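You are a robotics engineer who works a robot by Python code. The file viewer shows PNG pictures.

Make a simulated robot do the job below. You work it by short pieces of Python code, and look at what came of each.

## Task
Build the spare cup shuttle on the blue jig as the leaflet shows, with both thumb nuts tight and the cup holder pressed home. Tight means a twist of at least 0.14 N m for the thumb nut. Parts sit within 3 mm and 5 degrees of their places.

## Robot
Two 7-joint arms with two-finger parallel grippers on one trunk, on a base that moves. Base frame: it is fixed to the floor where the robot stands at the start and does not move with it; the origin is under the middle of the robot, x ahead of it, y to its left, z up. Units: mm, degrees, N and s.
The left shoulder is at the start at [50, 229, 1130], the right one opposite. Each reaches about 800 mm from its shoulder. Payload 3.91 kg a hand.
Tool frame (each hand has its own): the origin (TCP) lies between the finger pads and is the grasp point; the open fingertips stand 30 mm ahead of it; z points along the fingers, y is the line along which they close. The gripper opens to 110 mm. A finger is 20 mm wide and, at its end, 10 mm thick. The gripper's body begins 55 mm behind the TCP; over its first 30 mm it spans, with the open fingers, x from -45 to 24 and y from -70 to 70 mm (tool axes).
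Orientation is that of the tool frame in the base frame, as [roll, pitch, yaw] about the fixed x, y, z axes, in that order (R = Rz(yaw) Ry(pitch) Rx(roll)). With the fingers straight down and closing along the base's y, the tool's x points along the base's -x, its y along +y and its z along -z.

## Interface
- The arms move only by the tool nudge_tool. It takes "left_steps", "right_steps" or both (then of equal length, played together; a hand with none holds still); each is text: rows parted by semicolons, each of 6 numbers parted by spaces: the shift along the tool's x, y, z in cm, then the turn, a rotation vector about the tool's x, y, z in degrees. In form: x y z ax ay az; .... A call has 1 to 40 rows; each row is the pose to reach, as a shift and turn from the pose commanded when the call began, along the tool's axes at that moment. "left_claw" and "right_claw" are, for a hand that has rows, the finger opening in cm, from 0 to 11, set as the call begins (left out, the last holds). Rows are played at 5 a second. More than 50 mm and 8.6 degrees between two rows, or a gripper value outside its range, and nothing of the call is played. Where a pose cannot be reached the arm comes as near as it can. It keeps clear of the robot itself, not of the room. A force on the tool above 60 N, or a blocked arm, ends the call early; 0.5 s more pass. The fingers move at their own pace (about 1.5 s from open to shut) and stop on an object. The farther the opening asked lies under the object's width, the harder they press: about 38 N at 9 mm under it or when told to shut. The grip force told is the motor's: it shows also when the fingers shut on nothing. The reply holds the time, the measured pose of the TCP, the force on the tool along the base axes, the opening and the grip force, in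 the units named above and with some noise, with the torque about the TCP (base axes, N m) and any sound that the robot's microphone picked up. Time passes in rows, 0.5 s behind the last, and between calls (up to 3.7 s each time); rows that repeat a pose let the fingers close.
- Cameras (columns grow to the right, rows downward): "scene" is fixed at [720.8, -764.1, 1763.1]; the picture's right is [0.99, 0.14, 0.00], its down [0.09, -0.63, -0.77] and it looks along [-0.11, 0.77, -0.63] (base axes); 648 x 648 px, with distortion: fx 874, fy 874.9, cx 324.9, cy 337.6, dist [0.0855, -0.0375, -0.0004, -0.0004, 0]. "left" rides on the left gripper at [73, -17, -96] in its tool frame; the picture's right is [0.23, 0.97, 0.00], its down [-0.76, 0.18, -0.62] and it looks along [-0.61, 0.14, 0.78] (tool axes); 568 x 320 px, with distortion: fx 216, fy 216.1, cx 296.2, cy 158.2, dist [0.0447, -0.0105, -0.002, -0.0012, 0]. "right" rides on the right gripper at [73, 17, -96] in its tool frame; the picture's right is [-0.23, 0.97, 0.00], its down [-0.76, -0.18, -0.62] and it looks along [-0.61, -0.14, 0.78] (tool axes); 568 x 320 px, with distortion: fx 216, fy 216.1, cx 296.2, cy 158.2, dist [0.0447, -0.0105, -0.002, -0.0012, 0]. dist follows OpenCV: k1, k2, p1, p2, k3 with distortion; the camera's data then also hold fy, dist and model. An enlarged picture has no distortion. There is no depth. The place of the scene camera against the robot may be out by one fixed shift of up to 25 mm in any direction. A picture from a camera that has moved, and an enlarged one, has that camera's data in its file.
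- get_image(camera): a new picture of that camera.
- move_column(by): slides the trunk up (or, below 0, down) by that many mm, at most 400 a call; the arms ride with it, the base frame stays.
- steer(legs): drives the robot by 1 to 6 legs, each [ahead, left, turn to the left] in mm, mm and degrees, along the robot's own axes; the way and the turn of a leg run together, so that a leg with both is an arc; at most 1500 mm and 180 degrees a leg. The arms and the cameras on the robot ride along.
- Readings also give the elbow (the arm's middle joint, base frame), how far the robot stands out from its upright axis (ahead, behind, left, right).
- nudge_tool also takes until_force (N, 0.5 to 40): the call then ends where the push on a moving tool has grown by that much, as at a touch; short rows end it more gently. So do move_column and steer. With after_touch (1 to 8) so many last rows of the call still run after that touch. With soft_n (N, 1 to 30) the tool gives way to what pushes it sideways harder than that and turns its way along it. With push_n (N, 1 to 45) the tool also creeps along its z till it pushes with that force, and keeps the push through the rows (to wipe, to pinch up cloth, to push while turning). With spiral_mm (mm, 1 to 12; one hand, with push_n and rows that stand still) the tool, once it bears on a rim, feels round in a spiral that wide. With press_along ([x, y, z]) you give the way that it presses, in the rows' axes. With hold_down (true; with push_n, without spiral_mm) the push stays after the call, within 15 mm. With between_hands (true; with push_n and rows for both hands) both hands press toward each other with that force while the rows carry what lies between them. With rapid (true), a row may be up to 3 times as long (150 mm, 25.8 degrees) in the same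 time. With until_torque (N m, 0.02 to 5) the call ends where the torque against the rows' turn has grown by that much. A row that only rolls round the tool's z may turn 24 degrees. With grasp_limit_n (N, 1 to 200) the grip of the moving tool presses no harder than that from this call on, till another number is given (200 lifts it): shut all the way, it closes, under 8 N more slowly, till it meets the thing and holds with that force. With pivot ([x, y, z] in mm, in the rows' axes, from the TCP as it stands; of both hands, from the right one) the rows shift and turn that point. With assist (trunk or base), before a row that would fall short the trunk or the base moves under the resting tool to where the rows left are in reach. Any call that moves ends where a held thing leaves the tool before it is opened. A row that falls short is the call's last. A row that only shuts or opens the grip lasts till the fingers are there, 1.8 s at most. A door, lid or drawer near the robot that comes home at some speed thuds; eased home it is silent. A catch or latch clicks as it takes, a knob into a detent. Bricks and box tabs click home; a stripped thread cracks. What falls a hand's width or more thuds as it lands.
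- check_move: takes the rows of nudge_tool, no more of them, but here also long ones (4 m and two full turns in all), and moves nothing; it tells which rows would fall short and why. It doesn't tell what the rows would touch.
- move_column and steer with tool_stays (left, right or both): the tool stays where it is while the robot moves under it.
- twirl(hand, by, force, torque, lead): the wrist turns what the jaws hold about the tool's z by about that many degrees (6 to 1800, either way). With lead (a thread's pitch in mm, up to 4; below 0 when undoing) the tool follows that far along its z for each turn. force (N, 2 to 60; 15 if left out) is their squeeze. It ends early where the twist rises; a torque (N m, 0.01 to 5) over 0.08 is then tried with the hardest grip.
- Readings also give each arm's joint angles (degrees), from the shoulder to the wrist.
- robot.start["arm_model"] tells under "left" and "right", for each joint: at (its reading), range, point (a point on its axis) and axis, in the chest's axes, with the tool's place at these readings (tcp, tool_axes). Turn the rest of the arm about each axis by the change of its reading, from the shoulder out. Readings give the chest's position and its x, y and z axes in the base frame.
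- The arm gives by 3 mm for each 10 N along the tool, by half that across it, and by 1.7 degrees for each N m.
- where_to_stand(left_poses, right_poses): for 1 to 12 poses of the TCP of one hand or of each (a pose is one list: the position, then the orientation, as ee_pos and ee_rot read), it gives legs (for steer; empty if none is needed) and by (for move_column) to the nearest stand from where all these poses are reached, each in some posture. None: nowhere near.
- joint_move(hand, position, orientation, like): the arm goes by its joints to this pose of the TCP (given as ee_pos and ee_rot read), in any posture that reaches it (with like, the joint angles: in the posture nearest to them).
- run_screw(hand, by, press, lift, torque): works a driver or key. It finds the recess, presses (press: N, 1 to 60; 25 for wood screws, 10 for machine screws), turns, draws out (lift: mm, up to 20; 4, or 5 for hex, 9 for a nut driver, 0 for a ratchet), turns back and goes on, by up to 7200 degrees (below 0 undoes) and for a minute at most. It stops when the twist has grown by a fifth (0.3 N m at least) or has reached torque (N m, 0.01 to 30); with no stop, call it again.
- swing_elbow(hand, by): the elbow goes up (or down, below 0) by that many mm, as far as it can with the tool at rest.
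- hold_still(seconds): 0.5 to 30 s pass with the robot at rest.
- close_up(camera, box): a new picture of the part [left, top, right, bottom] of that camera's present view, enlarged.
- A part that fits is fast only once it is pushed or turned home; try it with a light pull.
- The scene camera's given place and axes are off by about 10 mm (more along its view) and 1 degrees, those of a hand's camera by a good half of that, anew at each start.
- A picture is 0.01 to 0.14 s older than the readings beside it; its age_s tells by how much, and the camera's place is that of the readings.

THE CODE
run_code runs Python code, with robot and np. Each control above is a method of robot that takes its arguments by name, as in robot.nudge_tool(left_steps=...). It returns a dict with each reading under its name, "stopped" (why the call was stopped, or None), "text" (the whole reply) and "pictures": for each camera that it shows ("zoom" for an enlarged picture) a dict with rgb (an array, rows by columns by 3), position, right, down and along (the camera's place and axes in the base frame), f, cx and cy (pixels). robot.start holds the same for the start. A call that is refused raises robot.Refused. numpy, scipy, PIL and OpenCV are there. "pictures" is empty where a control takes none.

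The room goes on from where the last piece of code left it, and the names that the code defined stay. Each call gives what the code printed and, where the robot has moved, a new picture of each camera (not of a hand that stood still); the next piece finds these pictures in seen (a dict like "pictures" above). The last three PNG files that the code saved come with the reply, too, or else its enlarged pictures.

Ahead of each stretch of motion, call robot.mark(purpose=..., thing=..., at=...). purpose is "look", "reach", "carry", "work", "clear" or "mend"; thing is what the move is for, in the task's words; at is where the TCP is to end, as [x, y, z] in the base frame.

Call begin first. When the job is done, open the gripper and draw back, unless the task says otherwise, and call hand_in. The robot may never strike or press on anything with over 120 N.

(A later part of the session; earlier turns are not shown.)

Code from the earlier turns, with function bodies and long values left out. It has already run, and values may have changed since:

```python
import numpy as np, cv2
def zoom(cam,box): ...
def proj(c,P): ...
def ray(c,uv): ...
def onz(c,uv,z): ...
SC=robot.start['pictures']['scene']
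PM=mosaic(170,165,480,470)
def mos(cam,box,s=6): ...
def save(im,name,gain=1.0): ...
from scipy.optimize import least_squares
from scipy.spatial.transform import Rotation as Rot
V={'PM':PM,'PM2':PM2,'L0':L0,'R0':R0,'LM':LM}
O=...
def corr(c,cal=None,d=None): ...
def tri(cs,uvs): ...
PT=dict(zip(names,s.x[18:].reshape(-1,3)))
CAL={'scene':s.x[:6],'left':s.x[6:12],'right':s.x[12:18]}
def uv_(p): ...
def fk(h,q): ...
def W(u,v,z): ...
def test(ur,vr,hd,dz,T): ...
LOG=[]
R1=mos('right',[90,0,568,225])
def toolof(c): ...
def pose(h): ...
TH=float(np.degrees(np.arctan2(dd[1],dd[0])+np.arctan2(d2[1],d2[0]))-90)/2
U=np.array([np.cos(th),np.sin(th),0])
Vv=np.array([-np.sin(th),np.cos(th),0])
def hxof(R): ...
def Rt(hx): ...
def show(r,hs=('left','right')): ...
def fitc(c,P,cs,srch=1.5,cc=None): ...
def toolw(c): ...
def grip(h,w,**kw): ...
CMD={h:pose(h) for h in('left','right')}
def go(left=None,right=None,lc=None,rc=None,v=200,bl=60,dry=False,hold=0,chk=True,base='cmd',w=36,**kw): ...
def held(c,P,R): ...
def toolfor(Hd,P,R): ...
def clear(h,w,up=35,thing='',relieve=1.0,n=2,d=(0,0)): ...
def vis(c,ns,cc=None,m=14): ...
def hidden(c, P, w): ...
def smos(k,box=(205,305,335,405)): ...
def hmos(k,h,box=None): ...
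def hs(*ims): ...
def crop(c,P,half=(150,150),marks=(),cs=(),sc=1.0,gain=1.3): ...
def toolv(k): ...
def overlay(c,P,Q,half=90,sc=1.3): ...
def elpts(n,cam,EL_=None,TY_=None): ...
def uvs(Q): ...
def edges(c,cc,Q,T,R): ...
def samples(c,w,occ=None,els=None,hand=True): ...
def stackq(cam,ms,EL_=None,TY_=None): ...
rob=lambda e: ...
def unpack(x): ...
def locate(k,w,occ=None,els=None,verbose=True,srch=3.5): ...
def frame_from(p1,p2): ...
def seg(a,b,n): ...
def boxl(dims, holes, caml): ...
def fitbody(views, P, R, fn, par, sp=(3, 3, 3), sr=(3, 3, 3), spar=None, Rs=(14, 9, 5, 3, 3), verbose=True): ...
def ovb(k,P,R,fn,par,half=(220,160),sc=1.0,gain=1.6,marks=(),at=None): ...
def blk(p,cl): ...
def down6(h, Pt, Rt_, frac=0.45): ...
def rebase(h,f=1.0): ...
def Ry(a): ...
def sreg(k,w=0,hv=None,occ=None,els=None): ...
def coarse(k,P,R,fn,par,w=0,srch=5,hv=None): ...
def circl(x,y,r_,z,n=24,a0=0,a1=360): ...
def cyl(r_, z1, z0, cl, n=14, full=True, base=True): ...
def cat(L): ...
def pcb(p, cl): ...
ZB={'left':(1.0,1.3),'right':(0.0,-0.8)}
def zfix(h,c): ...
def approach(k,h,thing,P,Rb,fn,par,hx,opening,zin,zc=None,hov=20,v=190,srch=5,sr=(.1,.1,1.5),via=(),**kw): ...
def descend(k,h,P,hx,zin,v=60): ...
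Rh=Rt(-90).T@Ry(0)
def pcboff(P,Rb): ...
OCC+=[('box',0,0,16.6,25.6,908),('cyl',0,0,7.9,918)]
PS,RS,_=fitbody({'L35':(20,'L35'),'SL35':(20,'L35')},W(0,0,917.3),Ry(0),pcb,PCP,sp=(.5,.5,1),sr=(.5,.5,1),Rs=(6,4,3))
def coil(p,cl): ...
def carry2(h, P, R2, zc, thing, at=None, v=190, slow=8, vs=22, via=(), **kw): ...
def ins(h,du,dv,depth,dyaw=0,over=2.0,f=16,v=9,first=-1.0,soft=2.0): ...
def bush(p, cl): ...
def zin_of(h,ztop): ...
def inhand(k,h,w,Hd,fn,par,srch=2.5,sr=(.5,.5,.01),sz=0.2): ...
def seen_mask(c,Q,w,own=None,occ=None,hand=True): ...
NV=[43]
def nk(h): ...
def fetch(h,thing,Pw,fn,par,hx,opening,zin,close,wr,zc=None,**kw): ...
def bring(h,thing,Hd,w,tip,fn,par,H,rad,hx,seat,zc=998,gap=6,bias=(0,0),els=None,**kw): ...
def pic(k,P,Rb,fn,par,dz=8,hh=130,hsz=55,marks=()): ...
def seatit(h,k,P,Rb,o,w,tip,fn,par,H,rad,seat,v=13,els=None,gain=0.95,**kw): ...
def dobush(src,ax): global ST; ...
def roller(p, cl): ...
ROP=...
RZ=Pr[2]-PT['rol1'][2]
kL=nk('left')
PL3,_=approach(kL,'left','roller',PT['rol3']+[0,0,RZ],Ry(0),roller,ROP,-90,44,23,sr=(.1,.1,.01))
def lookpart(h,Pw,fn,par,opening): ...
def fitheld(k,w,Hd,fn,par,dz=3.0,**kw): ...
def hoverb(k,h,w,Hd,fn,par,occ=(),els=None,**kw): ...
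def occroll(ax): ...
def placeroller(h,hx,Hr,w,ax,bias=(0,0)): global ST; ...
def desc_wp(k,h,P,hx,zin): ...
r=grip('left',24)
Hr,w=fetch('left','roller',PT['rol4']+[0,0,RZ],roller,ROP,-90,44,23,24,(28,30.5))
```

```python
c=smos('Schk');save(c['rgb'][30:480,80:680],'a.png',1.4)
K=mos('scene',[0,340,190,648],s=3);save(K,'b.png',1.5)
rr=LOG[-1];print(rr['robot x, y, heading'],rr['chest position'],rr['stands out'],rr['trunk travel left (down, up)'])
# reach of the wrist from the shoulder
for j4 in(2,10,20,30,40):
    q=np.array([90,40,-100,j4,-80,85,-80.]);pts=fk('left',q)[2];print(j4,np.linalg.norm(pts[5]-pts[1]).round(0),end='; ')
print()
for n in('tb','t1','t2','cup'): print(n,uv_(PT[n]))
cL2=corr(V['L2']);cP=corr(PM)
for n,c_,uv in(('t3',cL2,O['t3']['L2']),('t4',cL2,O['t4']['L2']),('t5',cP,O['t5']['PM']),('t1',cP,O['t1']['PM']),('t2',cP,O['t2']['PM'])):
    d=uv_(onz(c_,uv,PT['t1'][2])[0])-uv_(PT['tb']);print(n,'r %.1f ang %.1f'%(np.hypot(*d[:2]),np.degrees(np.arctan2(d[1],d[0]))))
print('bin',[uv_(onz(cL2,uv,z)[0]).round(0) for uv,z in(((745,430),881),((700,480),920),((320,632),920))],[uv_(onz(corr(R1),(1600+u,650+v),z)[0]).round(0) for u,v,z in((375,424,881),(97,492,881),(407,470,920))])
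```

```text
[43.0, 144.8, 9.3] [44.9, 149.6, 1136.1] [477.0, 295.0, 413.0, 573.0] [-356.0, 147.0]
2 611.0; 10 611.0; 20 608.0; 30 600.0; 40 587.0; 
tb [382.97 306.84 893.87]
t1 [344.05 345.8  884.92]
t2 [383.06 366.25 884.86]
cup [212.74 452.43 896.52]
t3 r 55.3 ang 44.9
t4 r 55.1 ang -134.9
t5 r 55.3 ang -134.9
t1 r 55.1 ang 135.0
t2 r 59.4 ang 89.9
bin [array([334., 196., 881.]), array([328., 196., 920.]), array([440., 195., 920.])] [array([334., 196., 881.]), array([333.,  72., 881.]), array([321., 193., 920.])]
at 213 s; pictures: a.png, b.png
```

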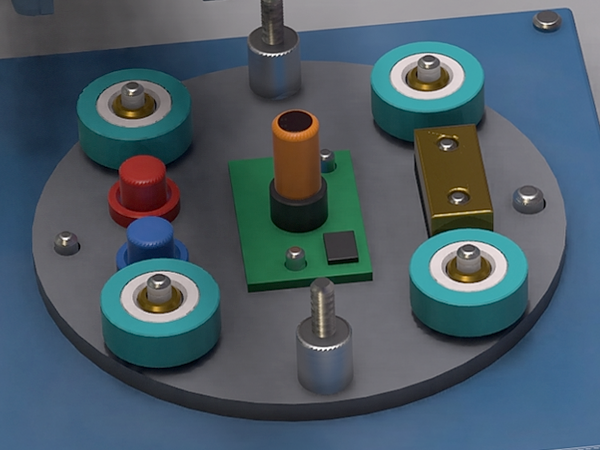

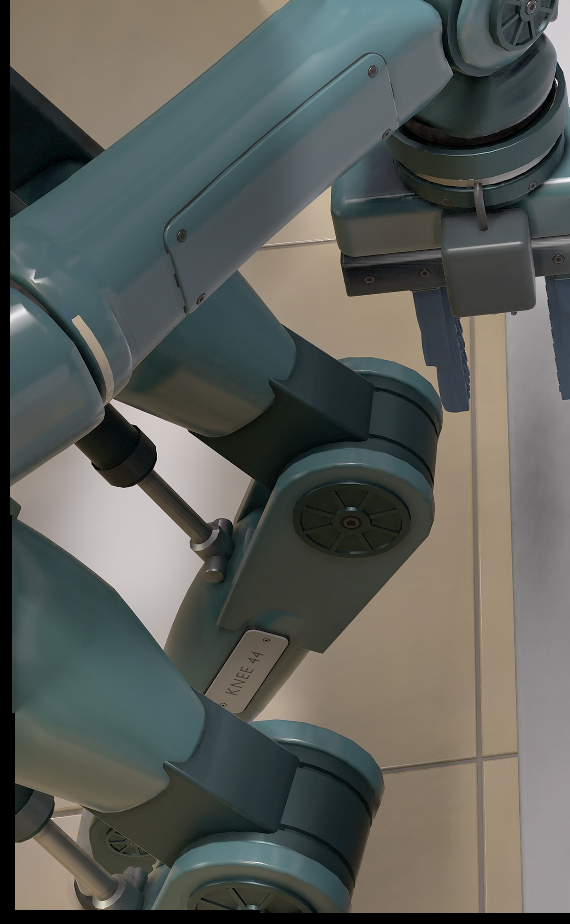

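```python
def torobot(c,xy,hd,dz=0):
    Rz=Rot.from_euler('z',-hd,degrees=True).as_matrix();o=dict(c);o.update(position=Rz@(c['position']-np.r_[xy,dz]),right=Rz@c['right'],down=Rz@c['down'],along=Rz@c['along']);return o
cK=torobot(corr(K),(44.9,149.6),9.3);c0=torobot(corr(dict(SC,name='scene')),(0,0),0)
hub=tri([cK,c0],[(351,522),(68.5,587)]);print('hub',hub)
def ony(c,uv,y):
    d=ray(c,uv)[0];return (c['position']+d*(y-c['position'][1])/d[1]).round(0)
print('knee front',ony(cK,(433,490),hub[1]+8),'top',ony(cK,(350,447),hub[1]+8),'outer top',ony(cK,(370,357),hub[1]+80))
print('right knee hub',ony(cK,(248,920),-hub[1]-85),'right thigh top',ony(cK,(20,525),-hub[1]-25),ony(cK,(130,610),-hub[1]-25),ony(cK,(205,695),-hub[1]-15))
def geo(ur,vr,hd):
    Rz=Rot.from_euler('z',hd,degrees=True).as_matrix()[:2,:2];f=lambda x,y:(np.array([ur,vr])+Rz@[x,y]).round(0)
    sl,sr=f(50,229),f(50,-229);D=lambda s,p:round(float(np.linalg.norm(s-p)))
    print((ur,vr,hd),'knee L',f(hub[0]+55,hub[1]+90),'knee R',f(hub[0]+55,-hub[1]-90),'shL',sl,'top',D(sl,(383,307)),'cup',D(sl,(213,452)),'jig',D(sl,(0,0)),'| shR',sr,'studL',D(sr,(0,60)),'nut2',D(sr,(-86,-429)),'ring',D(sr,(68,-172)),'nut1',D(sr,(-75,-168)))
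print(uv_([44.9,149.6,0]),9.3-TH)
for a in((-450,20,-8.3),(-420,100,-45),(-400,100,-40),(-410,130,-55),(-400,60,-50),(-380,60,-30),(-430,150,-65)): geo(*a)
hx=-90;pz=lambda P,hx:np.r_[P,Rot.from_matrix(Rt(hx)).as_euler('xyz',degrees=True)].round(1).tolist()
print(robot.where_to_stand(left_poses=[pz(W(383,307,917),-90),pz(W(383,307,990),-90),pz(W(0,0,960),-90)])['text'])
```

```text
hub [143.89 117.47 416.41]
knee front [200. 125. 436.] top [152. 125. 478.] outer top [154. 197. 485.]
right knee hub [ 150. -202.  466.] right thigh top [  68. -142.  730.] [ 109. -142.  661.] [ 131. -132.  573.]
[-462.15   26.79    0.  ] -8.332586225024418
(-450, 20, -8.3) knee L [-223.  197.] knee R [-283. -214.] shL [-367.  239.] top 753 cup 618 jig 438 | shR [-434. -214.] studL 513 nut2 409 ring 504 nut1 362
(-420, 100, -45) knee L [-133.  106.] knee R [-426. -187.] shL [-223.  227.] top 611 cup 491 jig 318 | shR [-547.  -97.] studL 569 nut2 568 ring 620 nut1 477
(-400, 100, -40) knee L [-114.  131.] knee R [-381. -187.] shL [-214.  243.] top 600 cup 475 jig 324 | shR [-509. -108.] studL 536 nut2 531 ring 581 nut1 438
(-410, 130, -55) knee L [-126.   86.] knee R [-466. -152.] shL [-194.  220.] top 584 cup 468 jig 293 | shR [-569.  -42.] studL 578 nut2 619 ring 650 nut1 510
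(-400, 60, -50) knee L [-113.   41.] knee R [-431. -226.] shL [-192.  169.] top 591 cup 494 jig 256 | shR [-543. -126.] studL 574 nut2 548 ring 613 nut1 470
(-380, 60, -30) knee L [-104.  140.] knee R [-311. -219.] shL [-222.  233.] top 610 cup 487 jig 322 | shR [-451. -163.] studL 503 nut2 452 ring 519 nut1 376
(-430, 150, -65) knee L [-158.   57.] knee R [-534. -118.] shL [-201.  201.] top 594 cup 484 jig 284 | shR [-616.    8.] studL 618 nut2 687 ring 707 nut1 569
legs: [[75.0, 150.0, 0.0], [0.0, 0.0, -60.0]]
by: 0.0
at 213 s; pictures: scene
```

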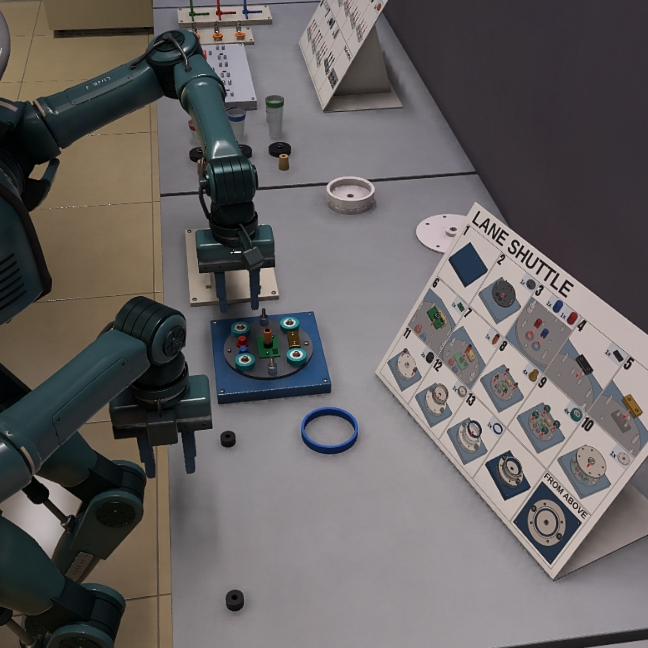

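```python
K2=mos('scene',[0,90,130,400],s=2.5);cK2=torobot(corr(K2),(44.9,149.6),9.3);im=(255*(K2['rgb']/255.)**(1/1.7)).astype(np.uint8).copy()
for y,col in((0,(255,0,255)),(150,(255,255,0))):
    for z in range(700,1300,100):
        for x in(0,50,100,150):
            u=proj(cK2,[x,y,z])[0].round().astype(int);cv2.circle(im,(int(u[0]),int(u[1])),2,col,-1)
            if x==150: cv2.putText(im,str(z),(int(u[0])+4,int(u[1])+4),0,0.4,col,1)
z=zoom('left',[380,0,568,260])
save(hs(im,(255*(z['rgb'][:,130:440]/255.)**(1/1.7)).astype(np.uint8)),'a.png')
for leg in ([pz(W(383,307,917),-90)],[pz(W(383,307,917),-90),pz(W(213,452,930),-90)]):
    print(robot.where_to_stand(left_poses=leg,right_poses=[pz(W(0,60,960),90),pz(W(-86,-429,917),90),pz(W(68,-172,917),90)])['text'])
```

```text
legs: None
by: None
legs: None
by: None
at 213 s; pictures: scene, a.png
```

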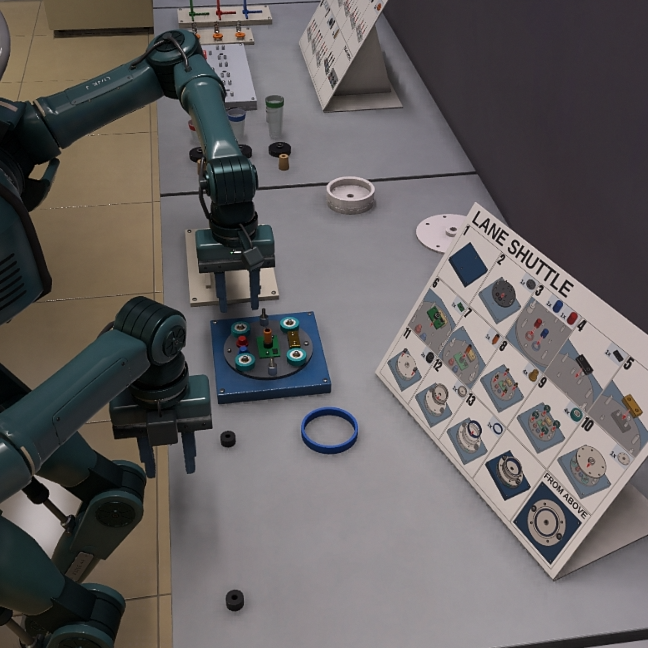

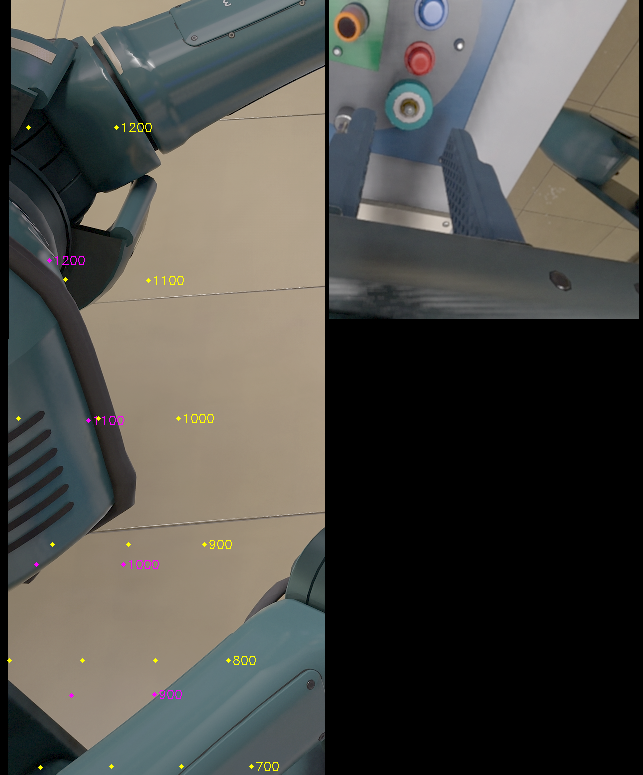

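```python
geo(-325,70,-20)
test(-325,70,-20,6,[('left','top',383,307,917,-90),('left','topup',383,307,985,-90),('left','jig',0,0,960,-90),('left','cup',213,452,925,-90),('right','nut1',-75,-168,917,90),('right','nut2',-86,-429,917,90),('right','studL',0,60,965,90),('right','studR',0,-60,965,90),('right','ring',68,-172,917,90)])
robot.mark(purpose='reach',thing='top plate',at=W(383,307,917).round(0).tolist())
r=robot.steer(legs=[[122,75,-11.7]]);show(r);print(uv_(r['chest position']),np.degrees(np.arctan2(r['chest axes'][0][1],r['chest axes'][0][0]))-TH)
def recmd(h):
    p,R=pose(h);r=LOG[-1];CMD[h]=((p+np.array(r[h+'_ee_pos'])-[0,0,ZB[h][1]])/2,Rt(hxof(R)))
recmd('left');recmd('right')
```

```text
(-325, 70, -20) knee L [-67. 197.] knee R [-209. -193.] shL [-200.  268.] top 584 cup 452 jig 334 | shR [-356. -162.] studL 420 nut2 380 ring 424 nut1 281
l top [ 86.  45. -88.  42. -92.  88. -73.] err 0.0 margin 27 elbow z 1120
l topup [ 96.  44. -95.  42. -87.  93. -73.] err 0.0 margin 22 elbow z 1159
l jig [ 105.   25. -102.  121.  -81.   79.   24.] err 0.0 margin 23 elbow z 1207
l cup [-13. 105.  -6.  92. -75.  71. -69.] err 0.0 margin 42 elbow z 1209
r nut1 [  96.   44. -103.  132.  -93.   81.  -22.] err 0.0 margin 12 elbow z 1156
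r nut2 [ 85.  78. -90. 110. -93.  86. -78.] err 0.0 margin 29 elbow z 1129
r studL [104.  -4. -98. 100. -77.  79.  -8.] err 0.0 margin 19 elbow z 1210
r studR [ 106.   18. -102.  113.  -79.   78.  -18.] err 0.0 margin 31 elbow z 1214
r ring [  95.   29. -102.   99.  -87.   80.  -40.] err 0.0 margin 35 elbow z 1158
t=214.4 left [ 91.2   -6.23 988.34] ee [0.1 0.6 1.3] hx -101.27 tilt -0.01 0.03 F [0.2, 0.0, 0.1] T [-0.03, -0.01, -0.03] w 36.3 g 0.1 q [110, 27, -105, 105, -74, 80, -7]
t=214.4 right [ -81.64 -305.15  999.78] ee [ 1.2  0.8 -1.1] hx 78.83 tilt -0.06 0.13 F [0.5, -0.5, 0.6] T [0.0, -0.02, 0.02] w 36.2 g 0.0 q [108, 68, -100, 126, -80, 92, -41]
[-326.45   65.5  1135.4 ] -19.523605874784003
at 214 s; pictures: scene, right, left
```

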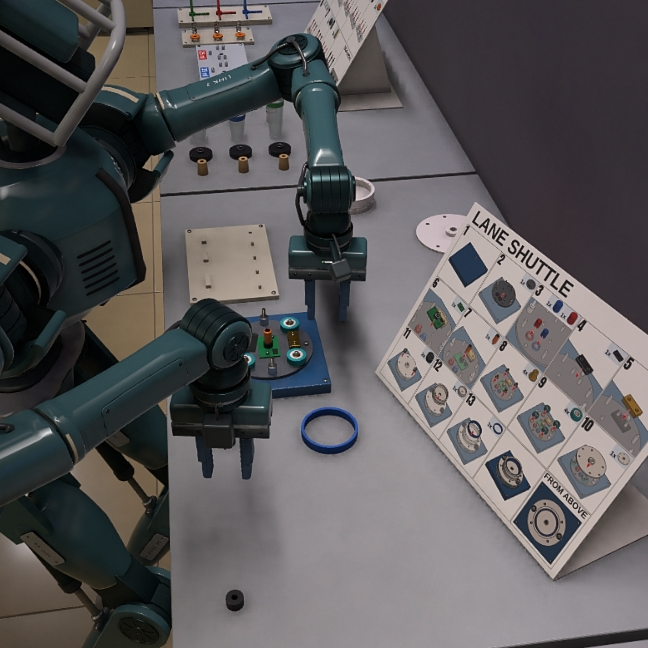

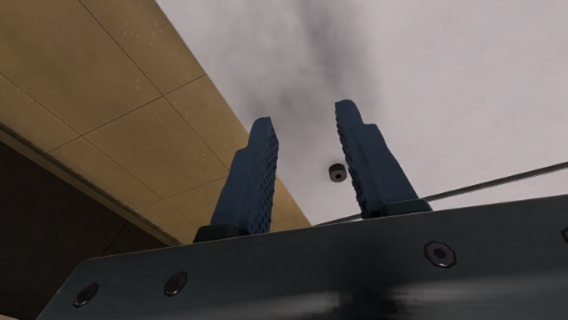

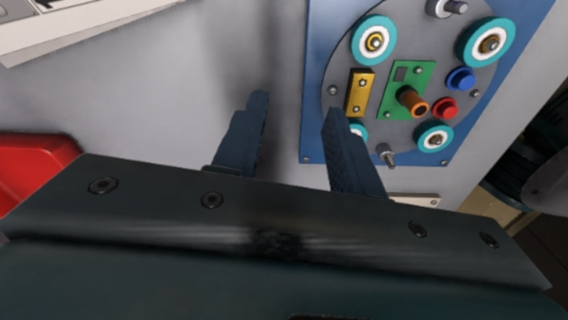

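```python
k=nk('left');hmos(k,'left',[270,0,540,190]);locate(k,36)
TH6=[(39,39),(-39,39),(-39,-39),(39,-39),(0,60),(0,-60)]
def topl(p,cl):
    # origin: middle of the boss's top; p: boss r, boss h, bore r, plate r, hole r, stud radius, boss chamfer
    H6=TH6[:4]+[(0,p[5]),(0,-p[5])]
    return cat([circl(0,0,p[2],0),circl(0,0,p[3],-p[1],90)]+[circl(x,y,p[4],-p[1],14) for x,y in H6]+cyl(p[0],-p[6],-p[1],cl,full=False))
Ptp,Rtp,TPP=fitbody({'L2':(110,'L2')},PT['tb'],Ry(0),topl,[13.6,9,6.85,69,3.45,60,1.5],sp=(.3,.3,.1),spar=[.5,.5,.3,.5,.3,.5,.5],sr=(.1,.1,1),Rs=(6,4,3))
n2=uv_(PT['nut2'])
robot.mark(purpose='reach',thing='top plate',at=(Ptp+[0,0,23]).round(0).tolist())
r=go(left=[(W(160,130,990),-95),(np.r_[Ptp[:2],990],-90),(Ptp+[0,0,52],-90)],right=[(W(n2[0],n2[1]+10,995),90),(W(n2[0],n2[1],945),90)],lc=42,rc=34,v=190,bl=40)
kT=nk('left');hmos(kT,'left',[150,0,450,190]);zfix('left',V[kT])
P2,R2,TPP=fitbody({kT:(42,kT)},coarse(kT,Ptp,Rtp,topl,TPP,42,5,kT),Rtp,topl,TPP,sp=(2,2,.05),sr=(.1,.1,1.5),spar=[.3,.3,.2,.3,.2,.3,.3],Rs=(6,4,3));print(uv_(P2)-uv_(Ptp))
save(ovb(kT,P2,R2,topl,TPP,half=(620,480),sc=.6,gain=1.0,at=P2-[0,0,9]),'a.png')
```

```text
L72 n 274 med 0.63 in1px 0.66 d [-0.02  1.75 -0.32] [-0.02  0.02  0.09] tool [ 91.04  -4.51 988.01]
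{'L2': (194, 0.23)} body [383.08 306.83 893.87] yaw -0.05 tilt -0.01 0.02 [13.75  9.05  6.85 68.9   3.38 59.6   1.76]
t=217.9 left [383.42 306.89 947.63] ee [ 0.2 -0.3  0.9] hx -89.89 tilt 0.14 0.21 F [0.8, 0.4, 0.1] T [-0.01, -0.01, 0.05] w 42.8 g 0.1 q [97, 42, -108, 40, -77, 85, -74]
t=217.9 right [ -85.88 -429.26  942.22] ee [ 1.6 -0.2 -0.4] hx 89.85 tilt 0.00 0.30 F [0.2, -0.1, 0.5] T [0.01, 0.01, -0.02] w 33.5 g 0.1 q [100, 79, -102, 111, -89, 87, -78]
   err [0.34 0.05 1.76] yaw 0.11
   err [ 0.4   0.12 -2.78] yaw -0.15
{'L73': (154, 0.26)} body [384.72 306.51 893.85] yaw 0.12 tilt 0.02 0.01 [13.93  9.25  6.91 68.76  3.49 59.38  1.79]
[ 1.64 -0.33 -0.03]
at 218 s; pictures: scene, right, left, a.png
```

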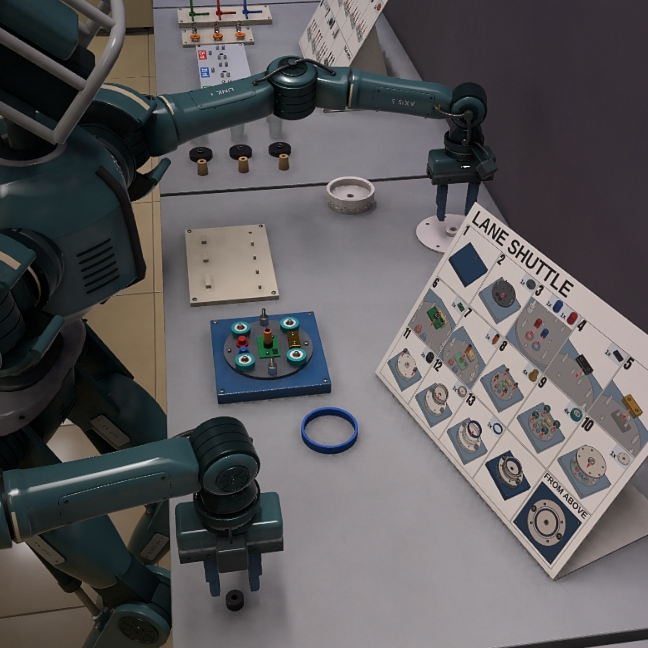

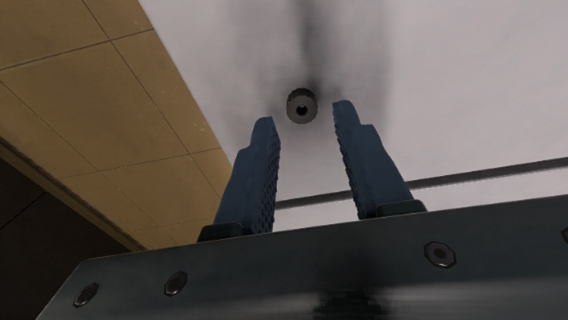

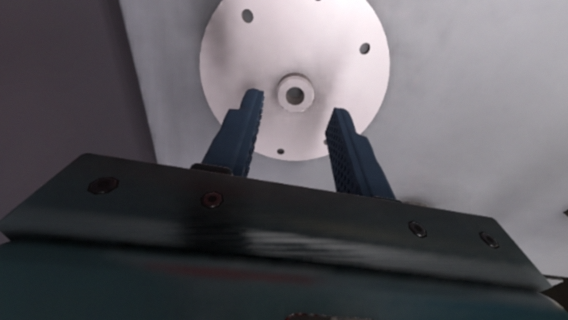

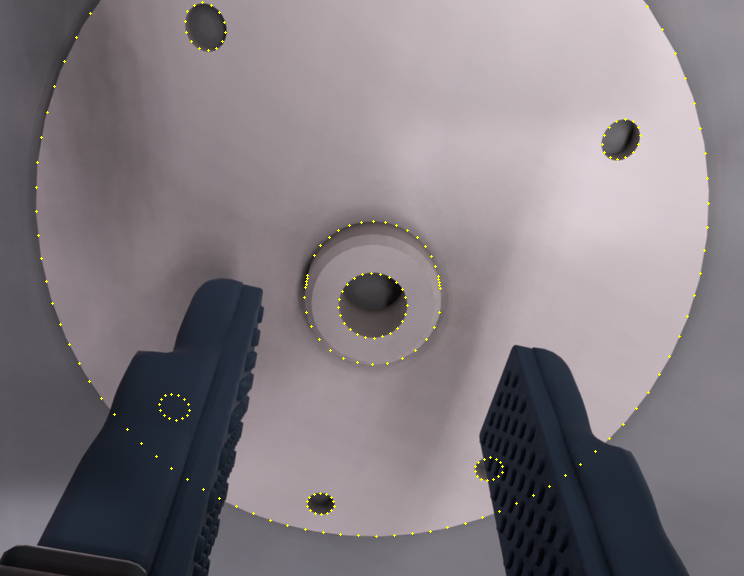

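```python
sreg('Schk',36,None)
JS={}
for n in('J1','J2','J3','J4'):
    cs,us=[],[]
    for k in('L35','L38','L42','L46','L47','L50','L51','L54','R59','R60','R63','R64','L66','L70','L72','Schk'):
        c=V[k];P0=PT[n]+np.array([0,0,0.])+0.6*U*0
        if n in vis(c,[n],m=30) and (c['name']=='scene' or not hidden(c,PT[n],{'L72':36}.get(k,20))):
            P,s=fitc(c,P0,[(2.9,0),(4.0,-0.9)],1.8)
            if s>0.5: cs.append(corr(c));us.append(proj(corr(c),P)[0])
    for it in range(3):
        X=tri(cs,us);e=np.array([np.linalg.norm(proj(c,X)[0]-u) for c,u in zip(cs,us)])
        if e.max()>3 and len(cs)>3: i=e.argmax();cs.pop(i);us.pop(i)
    JS[n]=X;print(n,len(cs),uv_(X),e.round(1))
r=descend(kT,'left',P2,hxof(R2)-90,23)
r=grip('left',18);w=r['left_width'];assert 25.5<w<28.5
Ht=inhand(nk('left'),'left',w,(np.array([0,0,zin_of('left',P2[2])]),Rh),topl,TPP,sr=(.3,.3,1),sz=.5)
Pt,Rr=toolfor(Ht,W(0,0,939+5+14.3),Ry(0));Rr=Rt(hxof(Rr))
r=carry2('left',Pt,Rr,1012,'top plate',at=Pt-[0,0,24],slow=12,v=170,via=[(W(150,150,1012),Rr)])
k=nk('left');hmos(k,'left',[100,0,500,190]);smos('S'+k)
save(hs(cv2.resize(V[k]['rgb'],None,fx=.4,fy=.4,interpolation=cv2.INTER_AREA),V['S'+k]['rgb'][:500,80:700]),'a.png',1.3)
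```

```text
Schk scene shift [-0.58  0.93  0.12] n 331 med 0.49
J1 4 [-77.42  82.41 901.2 ] [1.3 1.1 0.2 0.1]
J2 6 [ 76.78  82.64 901.08] [0.6 0.8 0.8 0.8 2.5 0.7]
J3 5 [-77.09 -81.97 901.38] [0.9 1.2 2.  1.7 0.6]
J4 3 [ 76.62 -82.04 901.57] [0.4 2.4 0.9]
t=219.4 left [384.88 307.69 916.08] ee [ 0.2 -1.4 -0.5] hx -90.03 tilt 0.22 0.27 F [0.0, 0.3, 0.2] T [0.0, 0.0, -0.03] w 42.8 g 0.0 q [93, 42, -108, 39, -76, 82, -75]
   err [0.5  1.24 1.78] yaw -0.15
t=220.2 left [384.8  307.73 916.08] ee [ 0.3 -1.4 -0.5] hx -90.03 tilt 0.23 0.27 F [0.2, 0.5, 0.4] T [-0.1, 0.04, 0.02] w 27.4 g 33.4 q [93, 42, -108, 39, -76, 82, -75]
L74 in hand [ 0.82 -0.25 21.38] [-0.28  0.01  0.02]
t=225.1 left [  0.46   1.36 979.86] ee [-0.3 -0.5  0.4] hx -90.12 tilt 0.21 0.17 F [0.7, 0.0, -1.3] T [0.01, -0.05, -0.03] w 27.4 g 33.3 q [113, 24, -105, 121, -75, 75, 22]
at 225 s; pictures: scene, left, a.png
```

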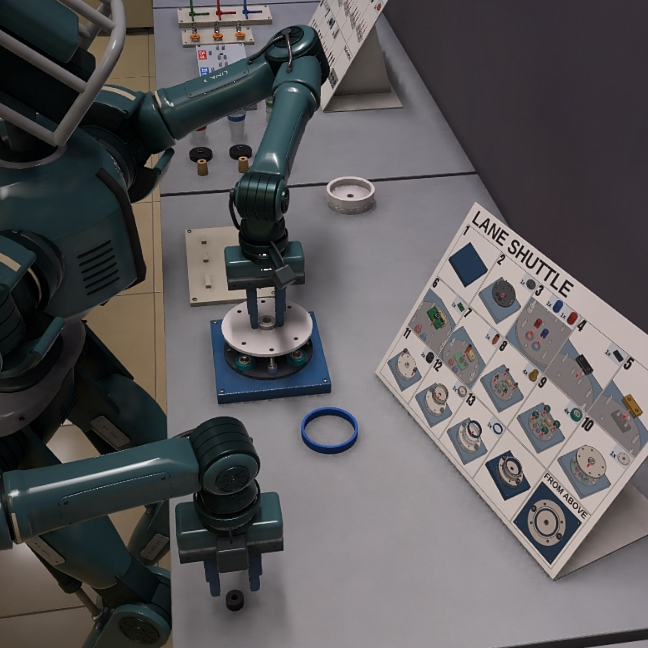

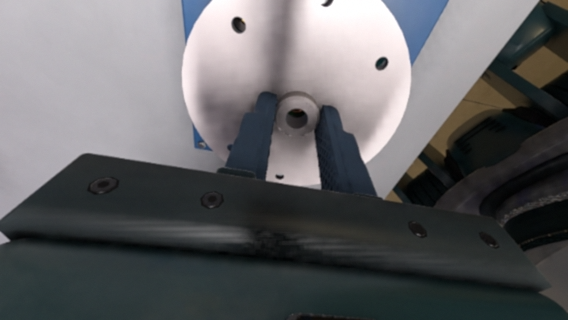

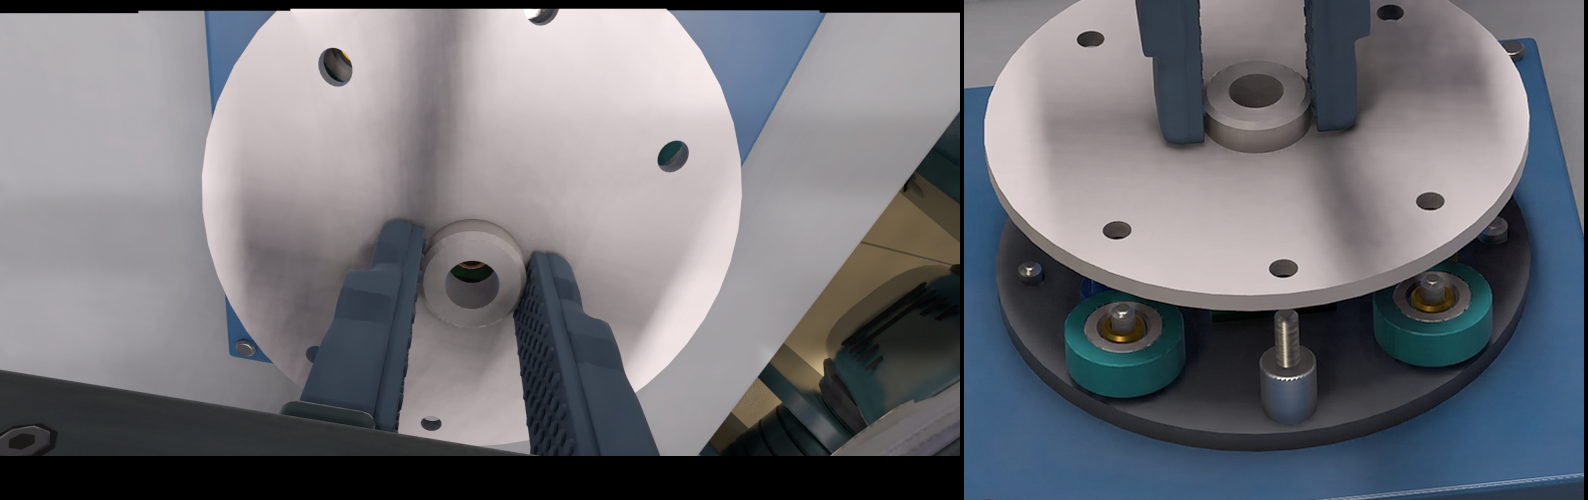

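```python
def jigm(p,cl):
    a,b=p[0],p[1];C=[np.array(c,float) for c in((a,b,0),(-a,b,0),(-a,-b,0),(a,-b,0))]
    return cat([seg(C[i],C[(i+1)%4],50) for i in range(4)]+[circl(sx*76.98,sy*82.26,p[2],p[3],16) for sx in(-1,1) for sy in(-1,1)])
JV={'L35':20,'L46':10,'L50':10,'L54':10,'R59':29,'R63':29,'L66':29,'L70':29}
Pj,Rj,JP=fitbody({k_:(w_,k_) for k_,w_ in JV.items()},W(-0.25,0.25,898.2),Ry(0),jigm,[85,90,2.9,3.0],sp=(.3,.3,1),sr=(.1,.1,.2),spar=[1,1,.3,1],Rs=(10,6,4,3))
def locj(k,w,occ):
    c=V[k];x=np.array([-0.3,0,-0.5,0,0,0.1]);c['d']=x
    Q,T=jigm(JP,None);Q=Pj+Q@Rj.T;T=T@Rj.T
    for R_ in(14,9,5,3,3):
        c['d']=x;m=seen_mask(c,Q,w,occ=occ);E,N,wt=edges(c,corr(c),Q[m],T[m],R_);f=lambda x:((proj(corr(c,CAL,x),Q[m])-E)*N).sum(1)
        x=least_squares(lambda x:np.r_[x[:3]/1.5,(x[3:]-[.04,-.03,.12])/0.07,0.6*wt*rob(f(x))],x).x
    c['d']=x;e=np.abs(f(x))[wt>.3];print(k,'jig n',len(e),'med %.2f'%np.median(e),'d',np.array([x[:3]@U,x[:3]@Vv,x[2]]),x[3:],'tool',toolv(k))
def hovert(k,w,Hd,fn,par,rad=71,dz=(-15,-8),**kw):
    p,R=toolof(V[k]);P0=uv_(p+R@Hd[0]);oc=OCC+[('cyl',P0[0],P0[1],rad,P0[2]+dz[1],P0[2]+dz[0])]
    locj(k,w,oc);sreg('S'+k,w,k,oc);P,Rb=fitheld(k,w,Hd,fn,par,**kw);print('in hand',held(V[k],P,Rb)[0],'tool-cmd',toolv(k)-uv_(CMD[V[k]['name']][0]));return P,Rb
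TPP=[13.95,9.2,6.92,69.0,3.48,59.6,1.8]
P,Rb=hovert(k,w,Ht,topl,TPP,sr=(.5,.5,.5))
def topoff(P,Rb):
    out=[(uv_(PT[n])-uv_(P+Rb@np.array([x,y,-14.2]))).round(2) for n,(x,y) in(('c_sL',(0,60)),('c_sR',(0,-60)))];print('studs',out,'centre',(uv_(PS)-uv_(P+Rb@np.array([0,0,-14.2]))).round(2));return out
o=topoff(P,Rb)
save(hs(ovb(k,P,Rb,topl,TPP,half=(500,330),sc=.8,gain=1.0,at=P-[0,0,9]-Vv*30,marks=[PT['c_sR'],PT['c_D']]),ovb('S'+k,P,Rb,topl,TPP,half=(290,220),sc=1,gain=1.0,at=P-[0,0,20])),'a.png')
```

```text
{'L35': (121, 0.49), 'L46': (163, 0.44), 'L50': (83, 0.52), 'L54': (74, 0.28), 'R59': (82, 0.48), 'R63': (70, 0.26), 'L66': (84, 0.27), 'L70': (75, 0.48)} body [ -0.3    0.21 897.29] yaw 0.04 tilt 0.08 -0.15 [84.9  90.03  2.87  4.  ]
L75 jig n 29 med 0.30 d [-1.08  0.52 -0.88] [ 0.04 -0.03  0.15] tool [ -0.72   1.88 979.01]
SL75 scene shift [-0.63  0.98  0.21] n 130 med 0.42
{'L75': (66, 0.73), 'SL75': (173, 0.24)} body [ -0.2    0.63 958.52] yaw 0.17 tilt 0.13 0.09 [13.95  9.2   6.92 69.    3.48 59.6   1.8 ]
in hand [ 1.32 -0.43 20.49] tool-cmd [-0.36  1.07 -0.67]
studs [array([ 0.36, -0.6 , -9.06]), array([ 0.18, -0.57, -9.25])] centre [  0.42  -0.16 -27.03]
at 225 s; pictures: a.png
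```

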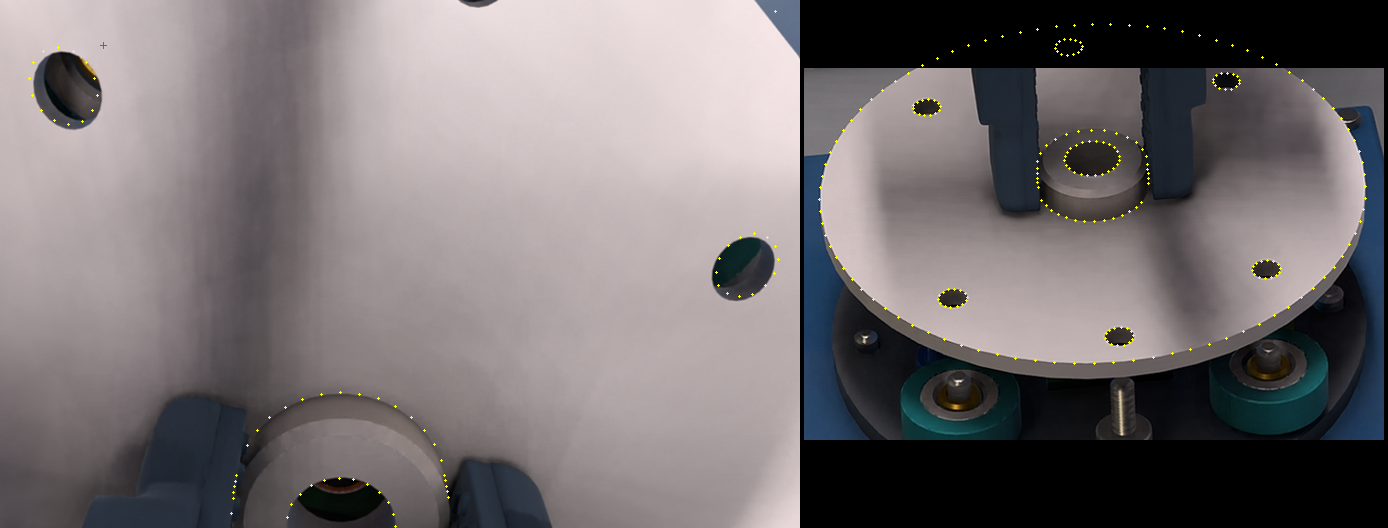

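```python
def joint(k,w,P,Rb,fn,par,occf,extra=(),Rs=(9,6,4,3,3),sr=(.5,.5,.5),stat=None):
    c=V[k];cs=V['S'+k];ccs=corr(cs);x=np.r_[c['d'],np.zeros(6)];par=np.array(par,float)
    Qj,Tj=jigm(JP,None);Qj=Pj+Qj@Rj.T;Tj=Tj@Rj.T
    for Q_,T_ in extra: Qj=np.vstack([Qj,Q_]);Tj=np.vstack([Tj,T_])
    gp=lambda x:(P+x[6:9],Rot.from_rotvec(np.radians(x[9:])).as_matrix()@Rb)
    for R_ in Rs:
        c['d']=x[:6];cc=corr(c);P1,R1=gp(x);dat=[]
        for cam,c_ in((cc,c),(ccs,cs)):
            Ql,Tl=fn(par,R1.T@(cam['position']-P1));m=seen_mask(c_,P1+Ql@R1.T,w,occ=[],hand=c);dat.append((Ql[m],)+edges(c_,cam,P1+Ql[m]@R1.T,Tl[m]@R1.T,min(R_,4) if c_ is cs else R_))
        m=seen_mask(c,Qj,w,occ=occf(uv_(P1)));m[len(m)-sum(len(e[0]) for e in extra):]=True;dj=edges(c,cc,Qj[m],Tj[m],R_)
        def res(x,det=False):
            P2,R2=gp(x);cc=corr(c,CAL,x[:6]);E=[(((proj(cam,P2+d[0]@R2.T)-d[1])*d[2]).sum(1),d[3]) for cam,d in zip((cc,ccs),dat)]+[(((proj(cc,Qj[m])-dj[0])*dj[1]).sum(1),dj[2])]
            if det: return [(int((wt>.3).sum()),round(float(np.median(np.abs(e[wt>.3]))),2)) for e,wt in E]
            return np.concatenate([x[:3]/1.2,(x[3:6]-[.04,-.03,.12])/0.07,x[6:9]/3,x[9:]/np.array(sr)]+[0.6*wt*rob(e) for e,wt in E])
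        s=least_squares(res,x);x=s.x
    c['d']=x[:6];P1,R1=gp(x);print(res(x,True),'d',x[:6],'body',uv_(P1),'yaw %.2f tilt %.2f %.2f'%(hxof(R1),np.degrees(R1[:,2]@U),np.degrees(R1[:,2]@Vv)),'in hand',held(c,P1,R1)[0],'sd',np.sqrt(np.diag(np.linalg.inv(s.jac.T@s.jac)))[6:9]);return P1,R1
TPP=[13.95,9.2,6.92,69.0,3.48,59.6,1.8]
occt=lambda P0:OCC+[('cyl',P0[0],P0[1],71,P0[2]-8,P0[2]-15)]
P,Rb=joint(k,w,P,Rb,topl,TPP,occt);o=topoff(P,Rb)
save(hs(ovb(k,P,Rb,topl,TPP,half=(700,330),sc=.7,gain=1.0,at=P-[0,0,9]-Vv*35,marks=[PT['c_sR'],PT['c_D']])),'a.png')
```

```text
[(126, 0.51), (171, 0.25), (24, 0.25)] d [-0.91  0.65 -0.38  0.01 -0.    0.17] body [ -0.1    1.58 957.79] yaw 0.07 tilt 0.05 -0.01 in hand [ 0.69 -0.22 21.69] sd [0.08 0.22 0.19]
studs [array([ 0.15, -1.59, -8.44]), array([ 0.16, -1.55, -8.42])] centre [  0.31  -1.14 -26.31]
at 225 s; pictures: a.png
```

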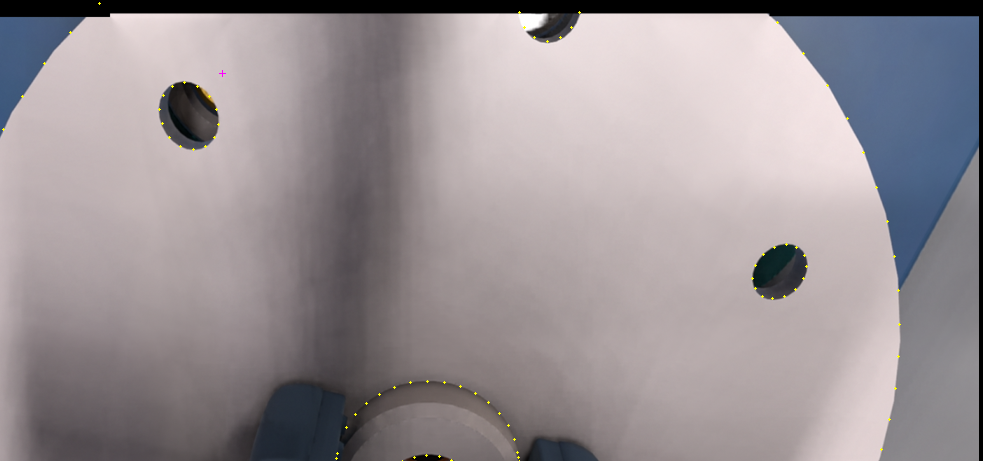

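```python
Ht=held(V[k],P,Rb)
r=ins('left',0.15,-1.35,23.9,dyaw=-0.05,first=-1.5,over=2.5,v=11,f=18)
k=nk('left');hmos(k,'left',[100,0,500,190]);smos('S'+k);p,R=toolof(V[k]);P0=uv_(p+R@Ht[0])
locj(k,w,occt(P0));sreg('S'+k,w,k,occt(P0));p,R=toolw(V[k])
P,Rb=joint(k,w,coarse(k,p+R@Ht[0],R@Ht[1],topl,TPP,w,1.5,k),R@Ht[1],topl,TPP,occt,sr=(1,1,.5));o=topoff(P,Rb);print('bottom over standoffs %.2f'%(P[2]-14.2-919.7))
save(V['S'+k]['rgb'][:500,80:700],'a.png',1.2)
```

```text
t=228.6 left [  0.42  -0.35 956.72] ee [ 0.7 -0.5  2.1] hx -90.04 tilt 0.18 0.13 F [-0.7, 1.1, 3.1] T [-0.01, 0.04, 0.02] w 27.4 g 33.6 q [110, 23, -108, 121, -78, 73, 23]
   err [0.63 0.19 3.44] yaw -0.00
L76 jig n 73 med 0.30 d [-0.58  0.98 -1.09] [ 0.08 -0.02  0.07] tool [ -0.16   0.72 955.7 ]
SL76 scene shift [-0.55  0.92  0.14] n 85 med 0.49
[(121, 0.54), (185, 0.24), (80, 0.26)] d [-0.76  0.41 -1.1   0.12 -0.02  0.09] body [  0.13  -0.18 934.02] yaw 0.06 tilt 0.01 0.01 in hand [ 0.69 -0.22 21.71] sd [0.05 0.12 0.09]
studs [array([-0.1 ,  0.18, 15.35]), array([-0.07,  0.22, 15.34])] centre [ 0.06  0.62 -2.53]
bottom over standoffs 0.12
at 229 s; pictures: scene, left, a.png
```

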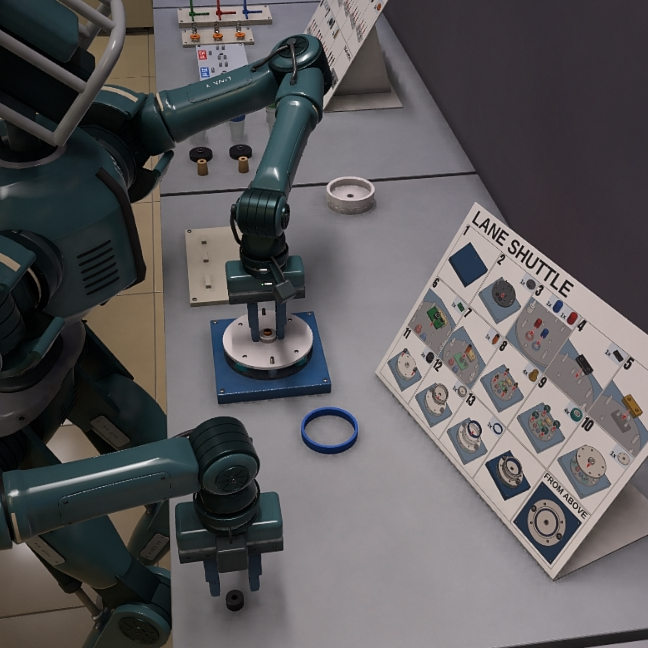

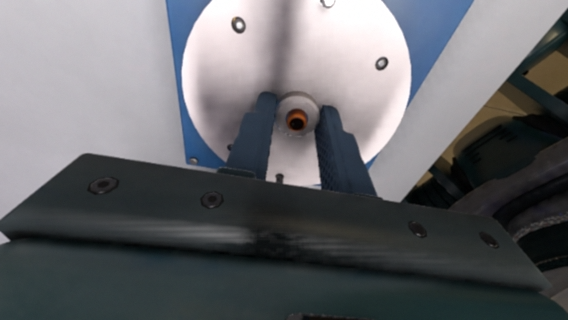

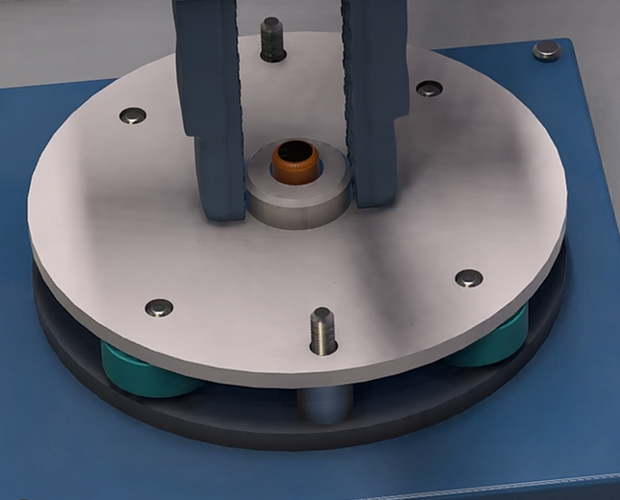

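```python
r=clear('left',36,up=48,thing='top plate',relieve=1.0)
CMD['left']=(CMD['left'][0]-[0,0,1.5],CMD['left'][1])
k=nk('left');hmos(k,'left',[100,0,500,190]);smos('S'+k);kTop=k
locj(k,36,occt(uv_(P)));sreg('S'+k,36,k,occt(uv_(P)))
PTP,RTP=joint(k,36,P,Rb,topl,TPP,occt,sr=(.3,.3,.5))
TZP=PTP[2]-9.2
def studm(p,cl): return cat(cyl(p[0],-p[1],-10.2,cl,n=10,full=False)+[circl(0,0,p[2],0,12)])
STUD={}
for n in('c_sL','c_sR'): STUD[n],_,_=fitbody({k:(36,k),'S'+k:(36,k)},PT[n],Ry(0),studm,[3,1.1,1.95],sp=(.4,.4,.3),sr=(.01,.01,.01),Rs=(4,3,3))
def nut(p,cl): return cat([circl(0,0,p[2],0,16),circl(0,0,p[3],-p[4],12)]+cyl(p[0],-0.3,-p[1],cl,n=20,full=False))
kN=nk('right');hmos(kN,'right',[170,0,430,170]);zfix('right',V[kN])
Pn,_,NP=fitbody({k_:(None,None) for k_ in('PM','R0','R1')},PT['nut1']+[0,0,.3],Ry(0),nut,[10.3,13,3.9,3,1],sp=(.5,.5,.5),spar=[.5,1,.3,.3,.3],sr=(.1,.1,.01),Rs=(6,4,3));NZ=Pn[2]-PT['nut1'][2]
P2,_,NP2=fitbody({kN:(34,kN)},coarse(kN,PT['nut2']+[0,0,NZ],Ry(0),nut,NP,34,5,kN),Ry(0),nut,NP,sp=(2,2,.05),spar=[.3,.5,.3,.3,.3],sr=(.1,.1,.01),Rs=(6,4,3))
save(hs(ovb(kN,P2,Ry(0),nut,NP2,half=(130,150),sc=1.2,gain=2,at=P2-[0,0,5]),crop(V[k],STUD['c_sL']-[0,0,5],(50,60),sc=3,gain=1.6),crop(V['S'+k],STUD['c_sR']-[0,0,5],(25,36),sc=5,gain=1.3),crop(V['L3'],PT['b_sL']-[0,0,7],(60,90),sc=2,gain=1.5)),'a.png')
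```

```text
t=230.6 left [  -0.1    -2.66 1004.07] ee [ 1.5  0.8 -1.2] hx -90.07 tilt 0.23 0.19 F [0.1, 0.6, 0.4] T [-0.02, 0.0, -0.03] w 36.4 g 0.0 q [114, 24, -102, 120, -72, 78, 21]
L77 jig n 109 med 0.25 d [-0.59  1.93 -1.62] [ 0.05 -0.    0.13] tool [  -0.82   -0.68 1002.51]
SL77 scene shift [-0.58  0.91  0.14] n 87 med 0.25
[(144, 0.26), (206, 0.25), (103, 0.25)] d [-1.09  1.53 -1.64  0.06  0.01  0.13] body [ -0.38  -0.26 934.1 ] yaw -0.24 tilt 0.06 0.00 in hand [-0.26 -0.13 68.39] sd [0.05 0.13 0.11]
{'L77': (15, 0.48), 'SL77': (19, 0.24)} body [ -0.09  59.95 935.29] yaw 0.00 tilt 0.00 0.00 [3.   1.1  1.95]
numpy/_core/fromnumeric.py:3860: RuntimeWarning: Mean of empty slice.
  return _methods._mean(a, axis=axis, dtype=dtype,
numpy/_core/_methods.py:144: RuntimeWarning: invalid value encountered in scalar divide
  ret = ret.dtype.type(ret / rcount)
{'L77': (0, nan), 'SL77': (18, 1.38)} body [  0.12 -60.03 935.12] yaw 0.00 tilt 0.00 -0.00 [3.   1.1  1.95]
{'PM': (78, 0.39), 'R0': (77, 0.5), 'R1': (76, 0.23)} body [ -75.45 -168.1   892.87] yaw 0.00 tilt -0.00 0.00 [10.5  12.6   3.86  3.35  0.86]
{'R78': (78, 0.45)} body [ -87.31 -428.7   892.89] yaw 0.00 tilt 0.01 -0.00 [10.45 12.59  4.09  3.36  0.74]
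at 231 s; pictures: scene, left, a.png
```

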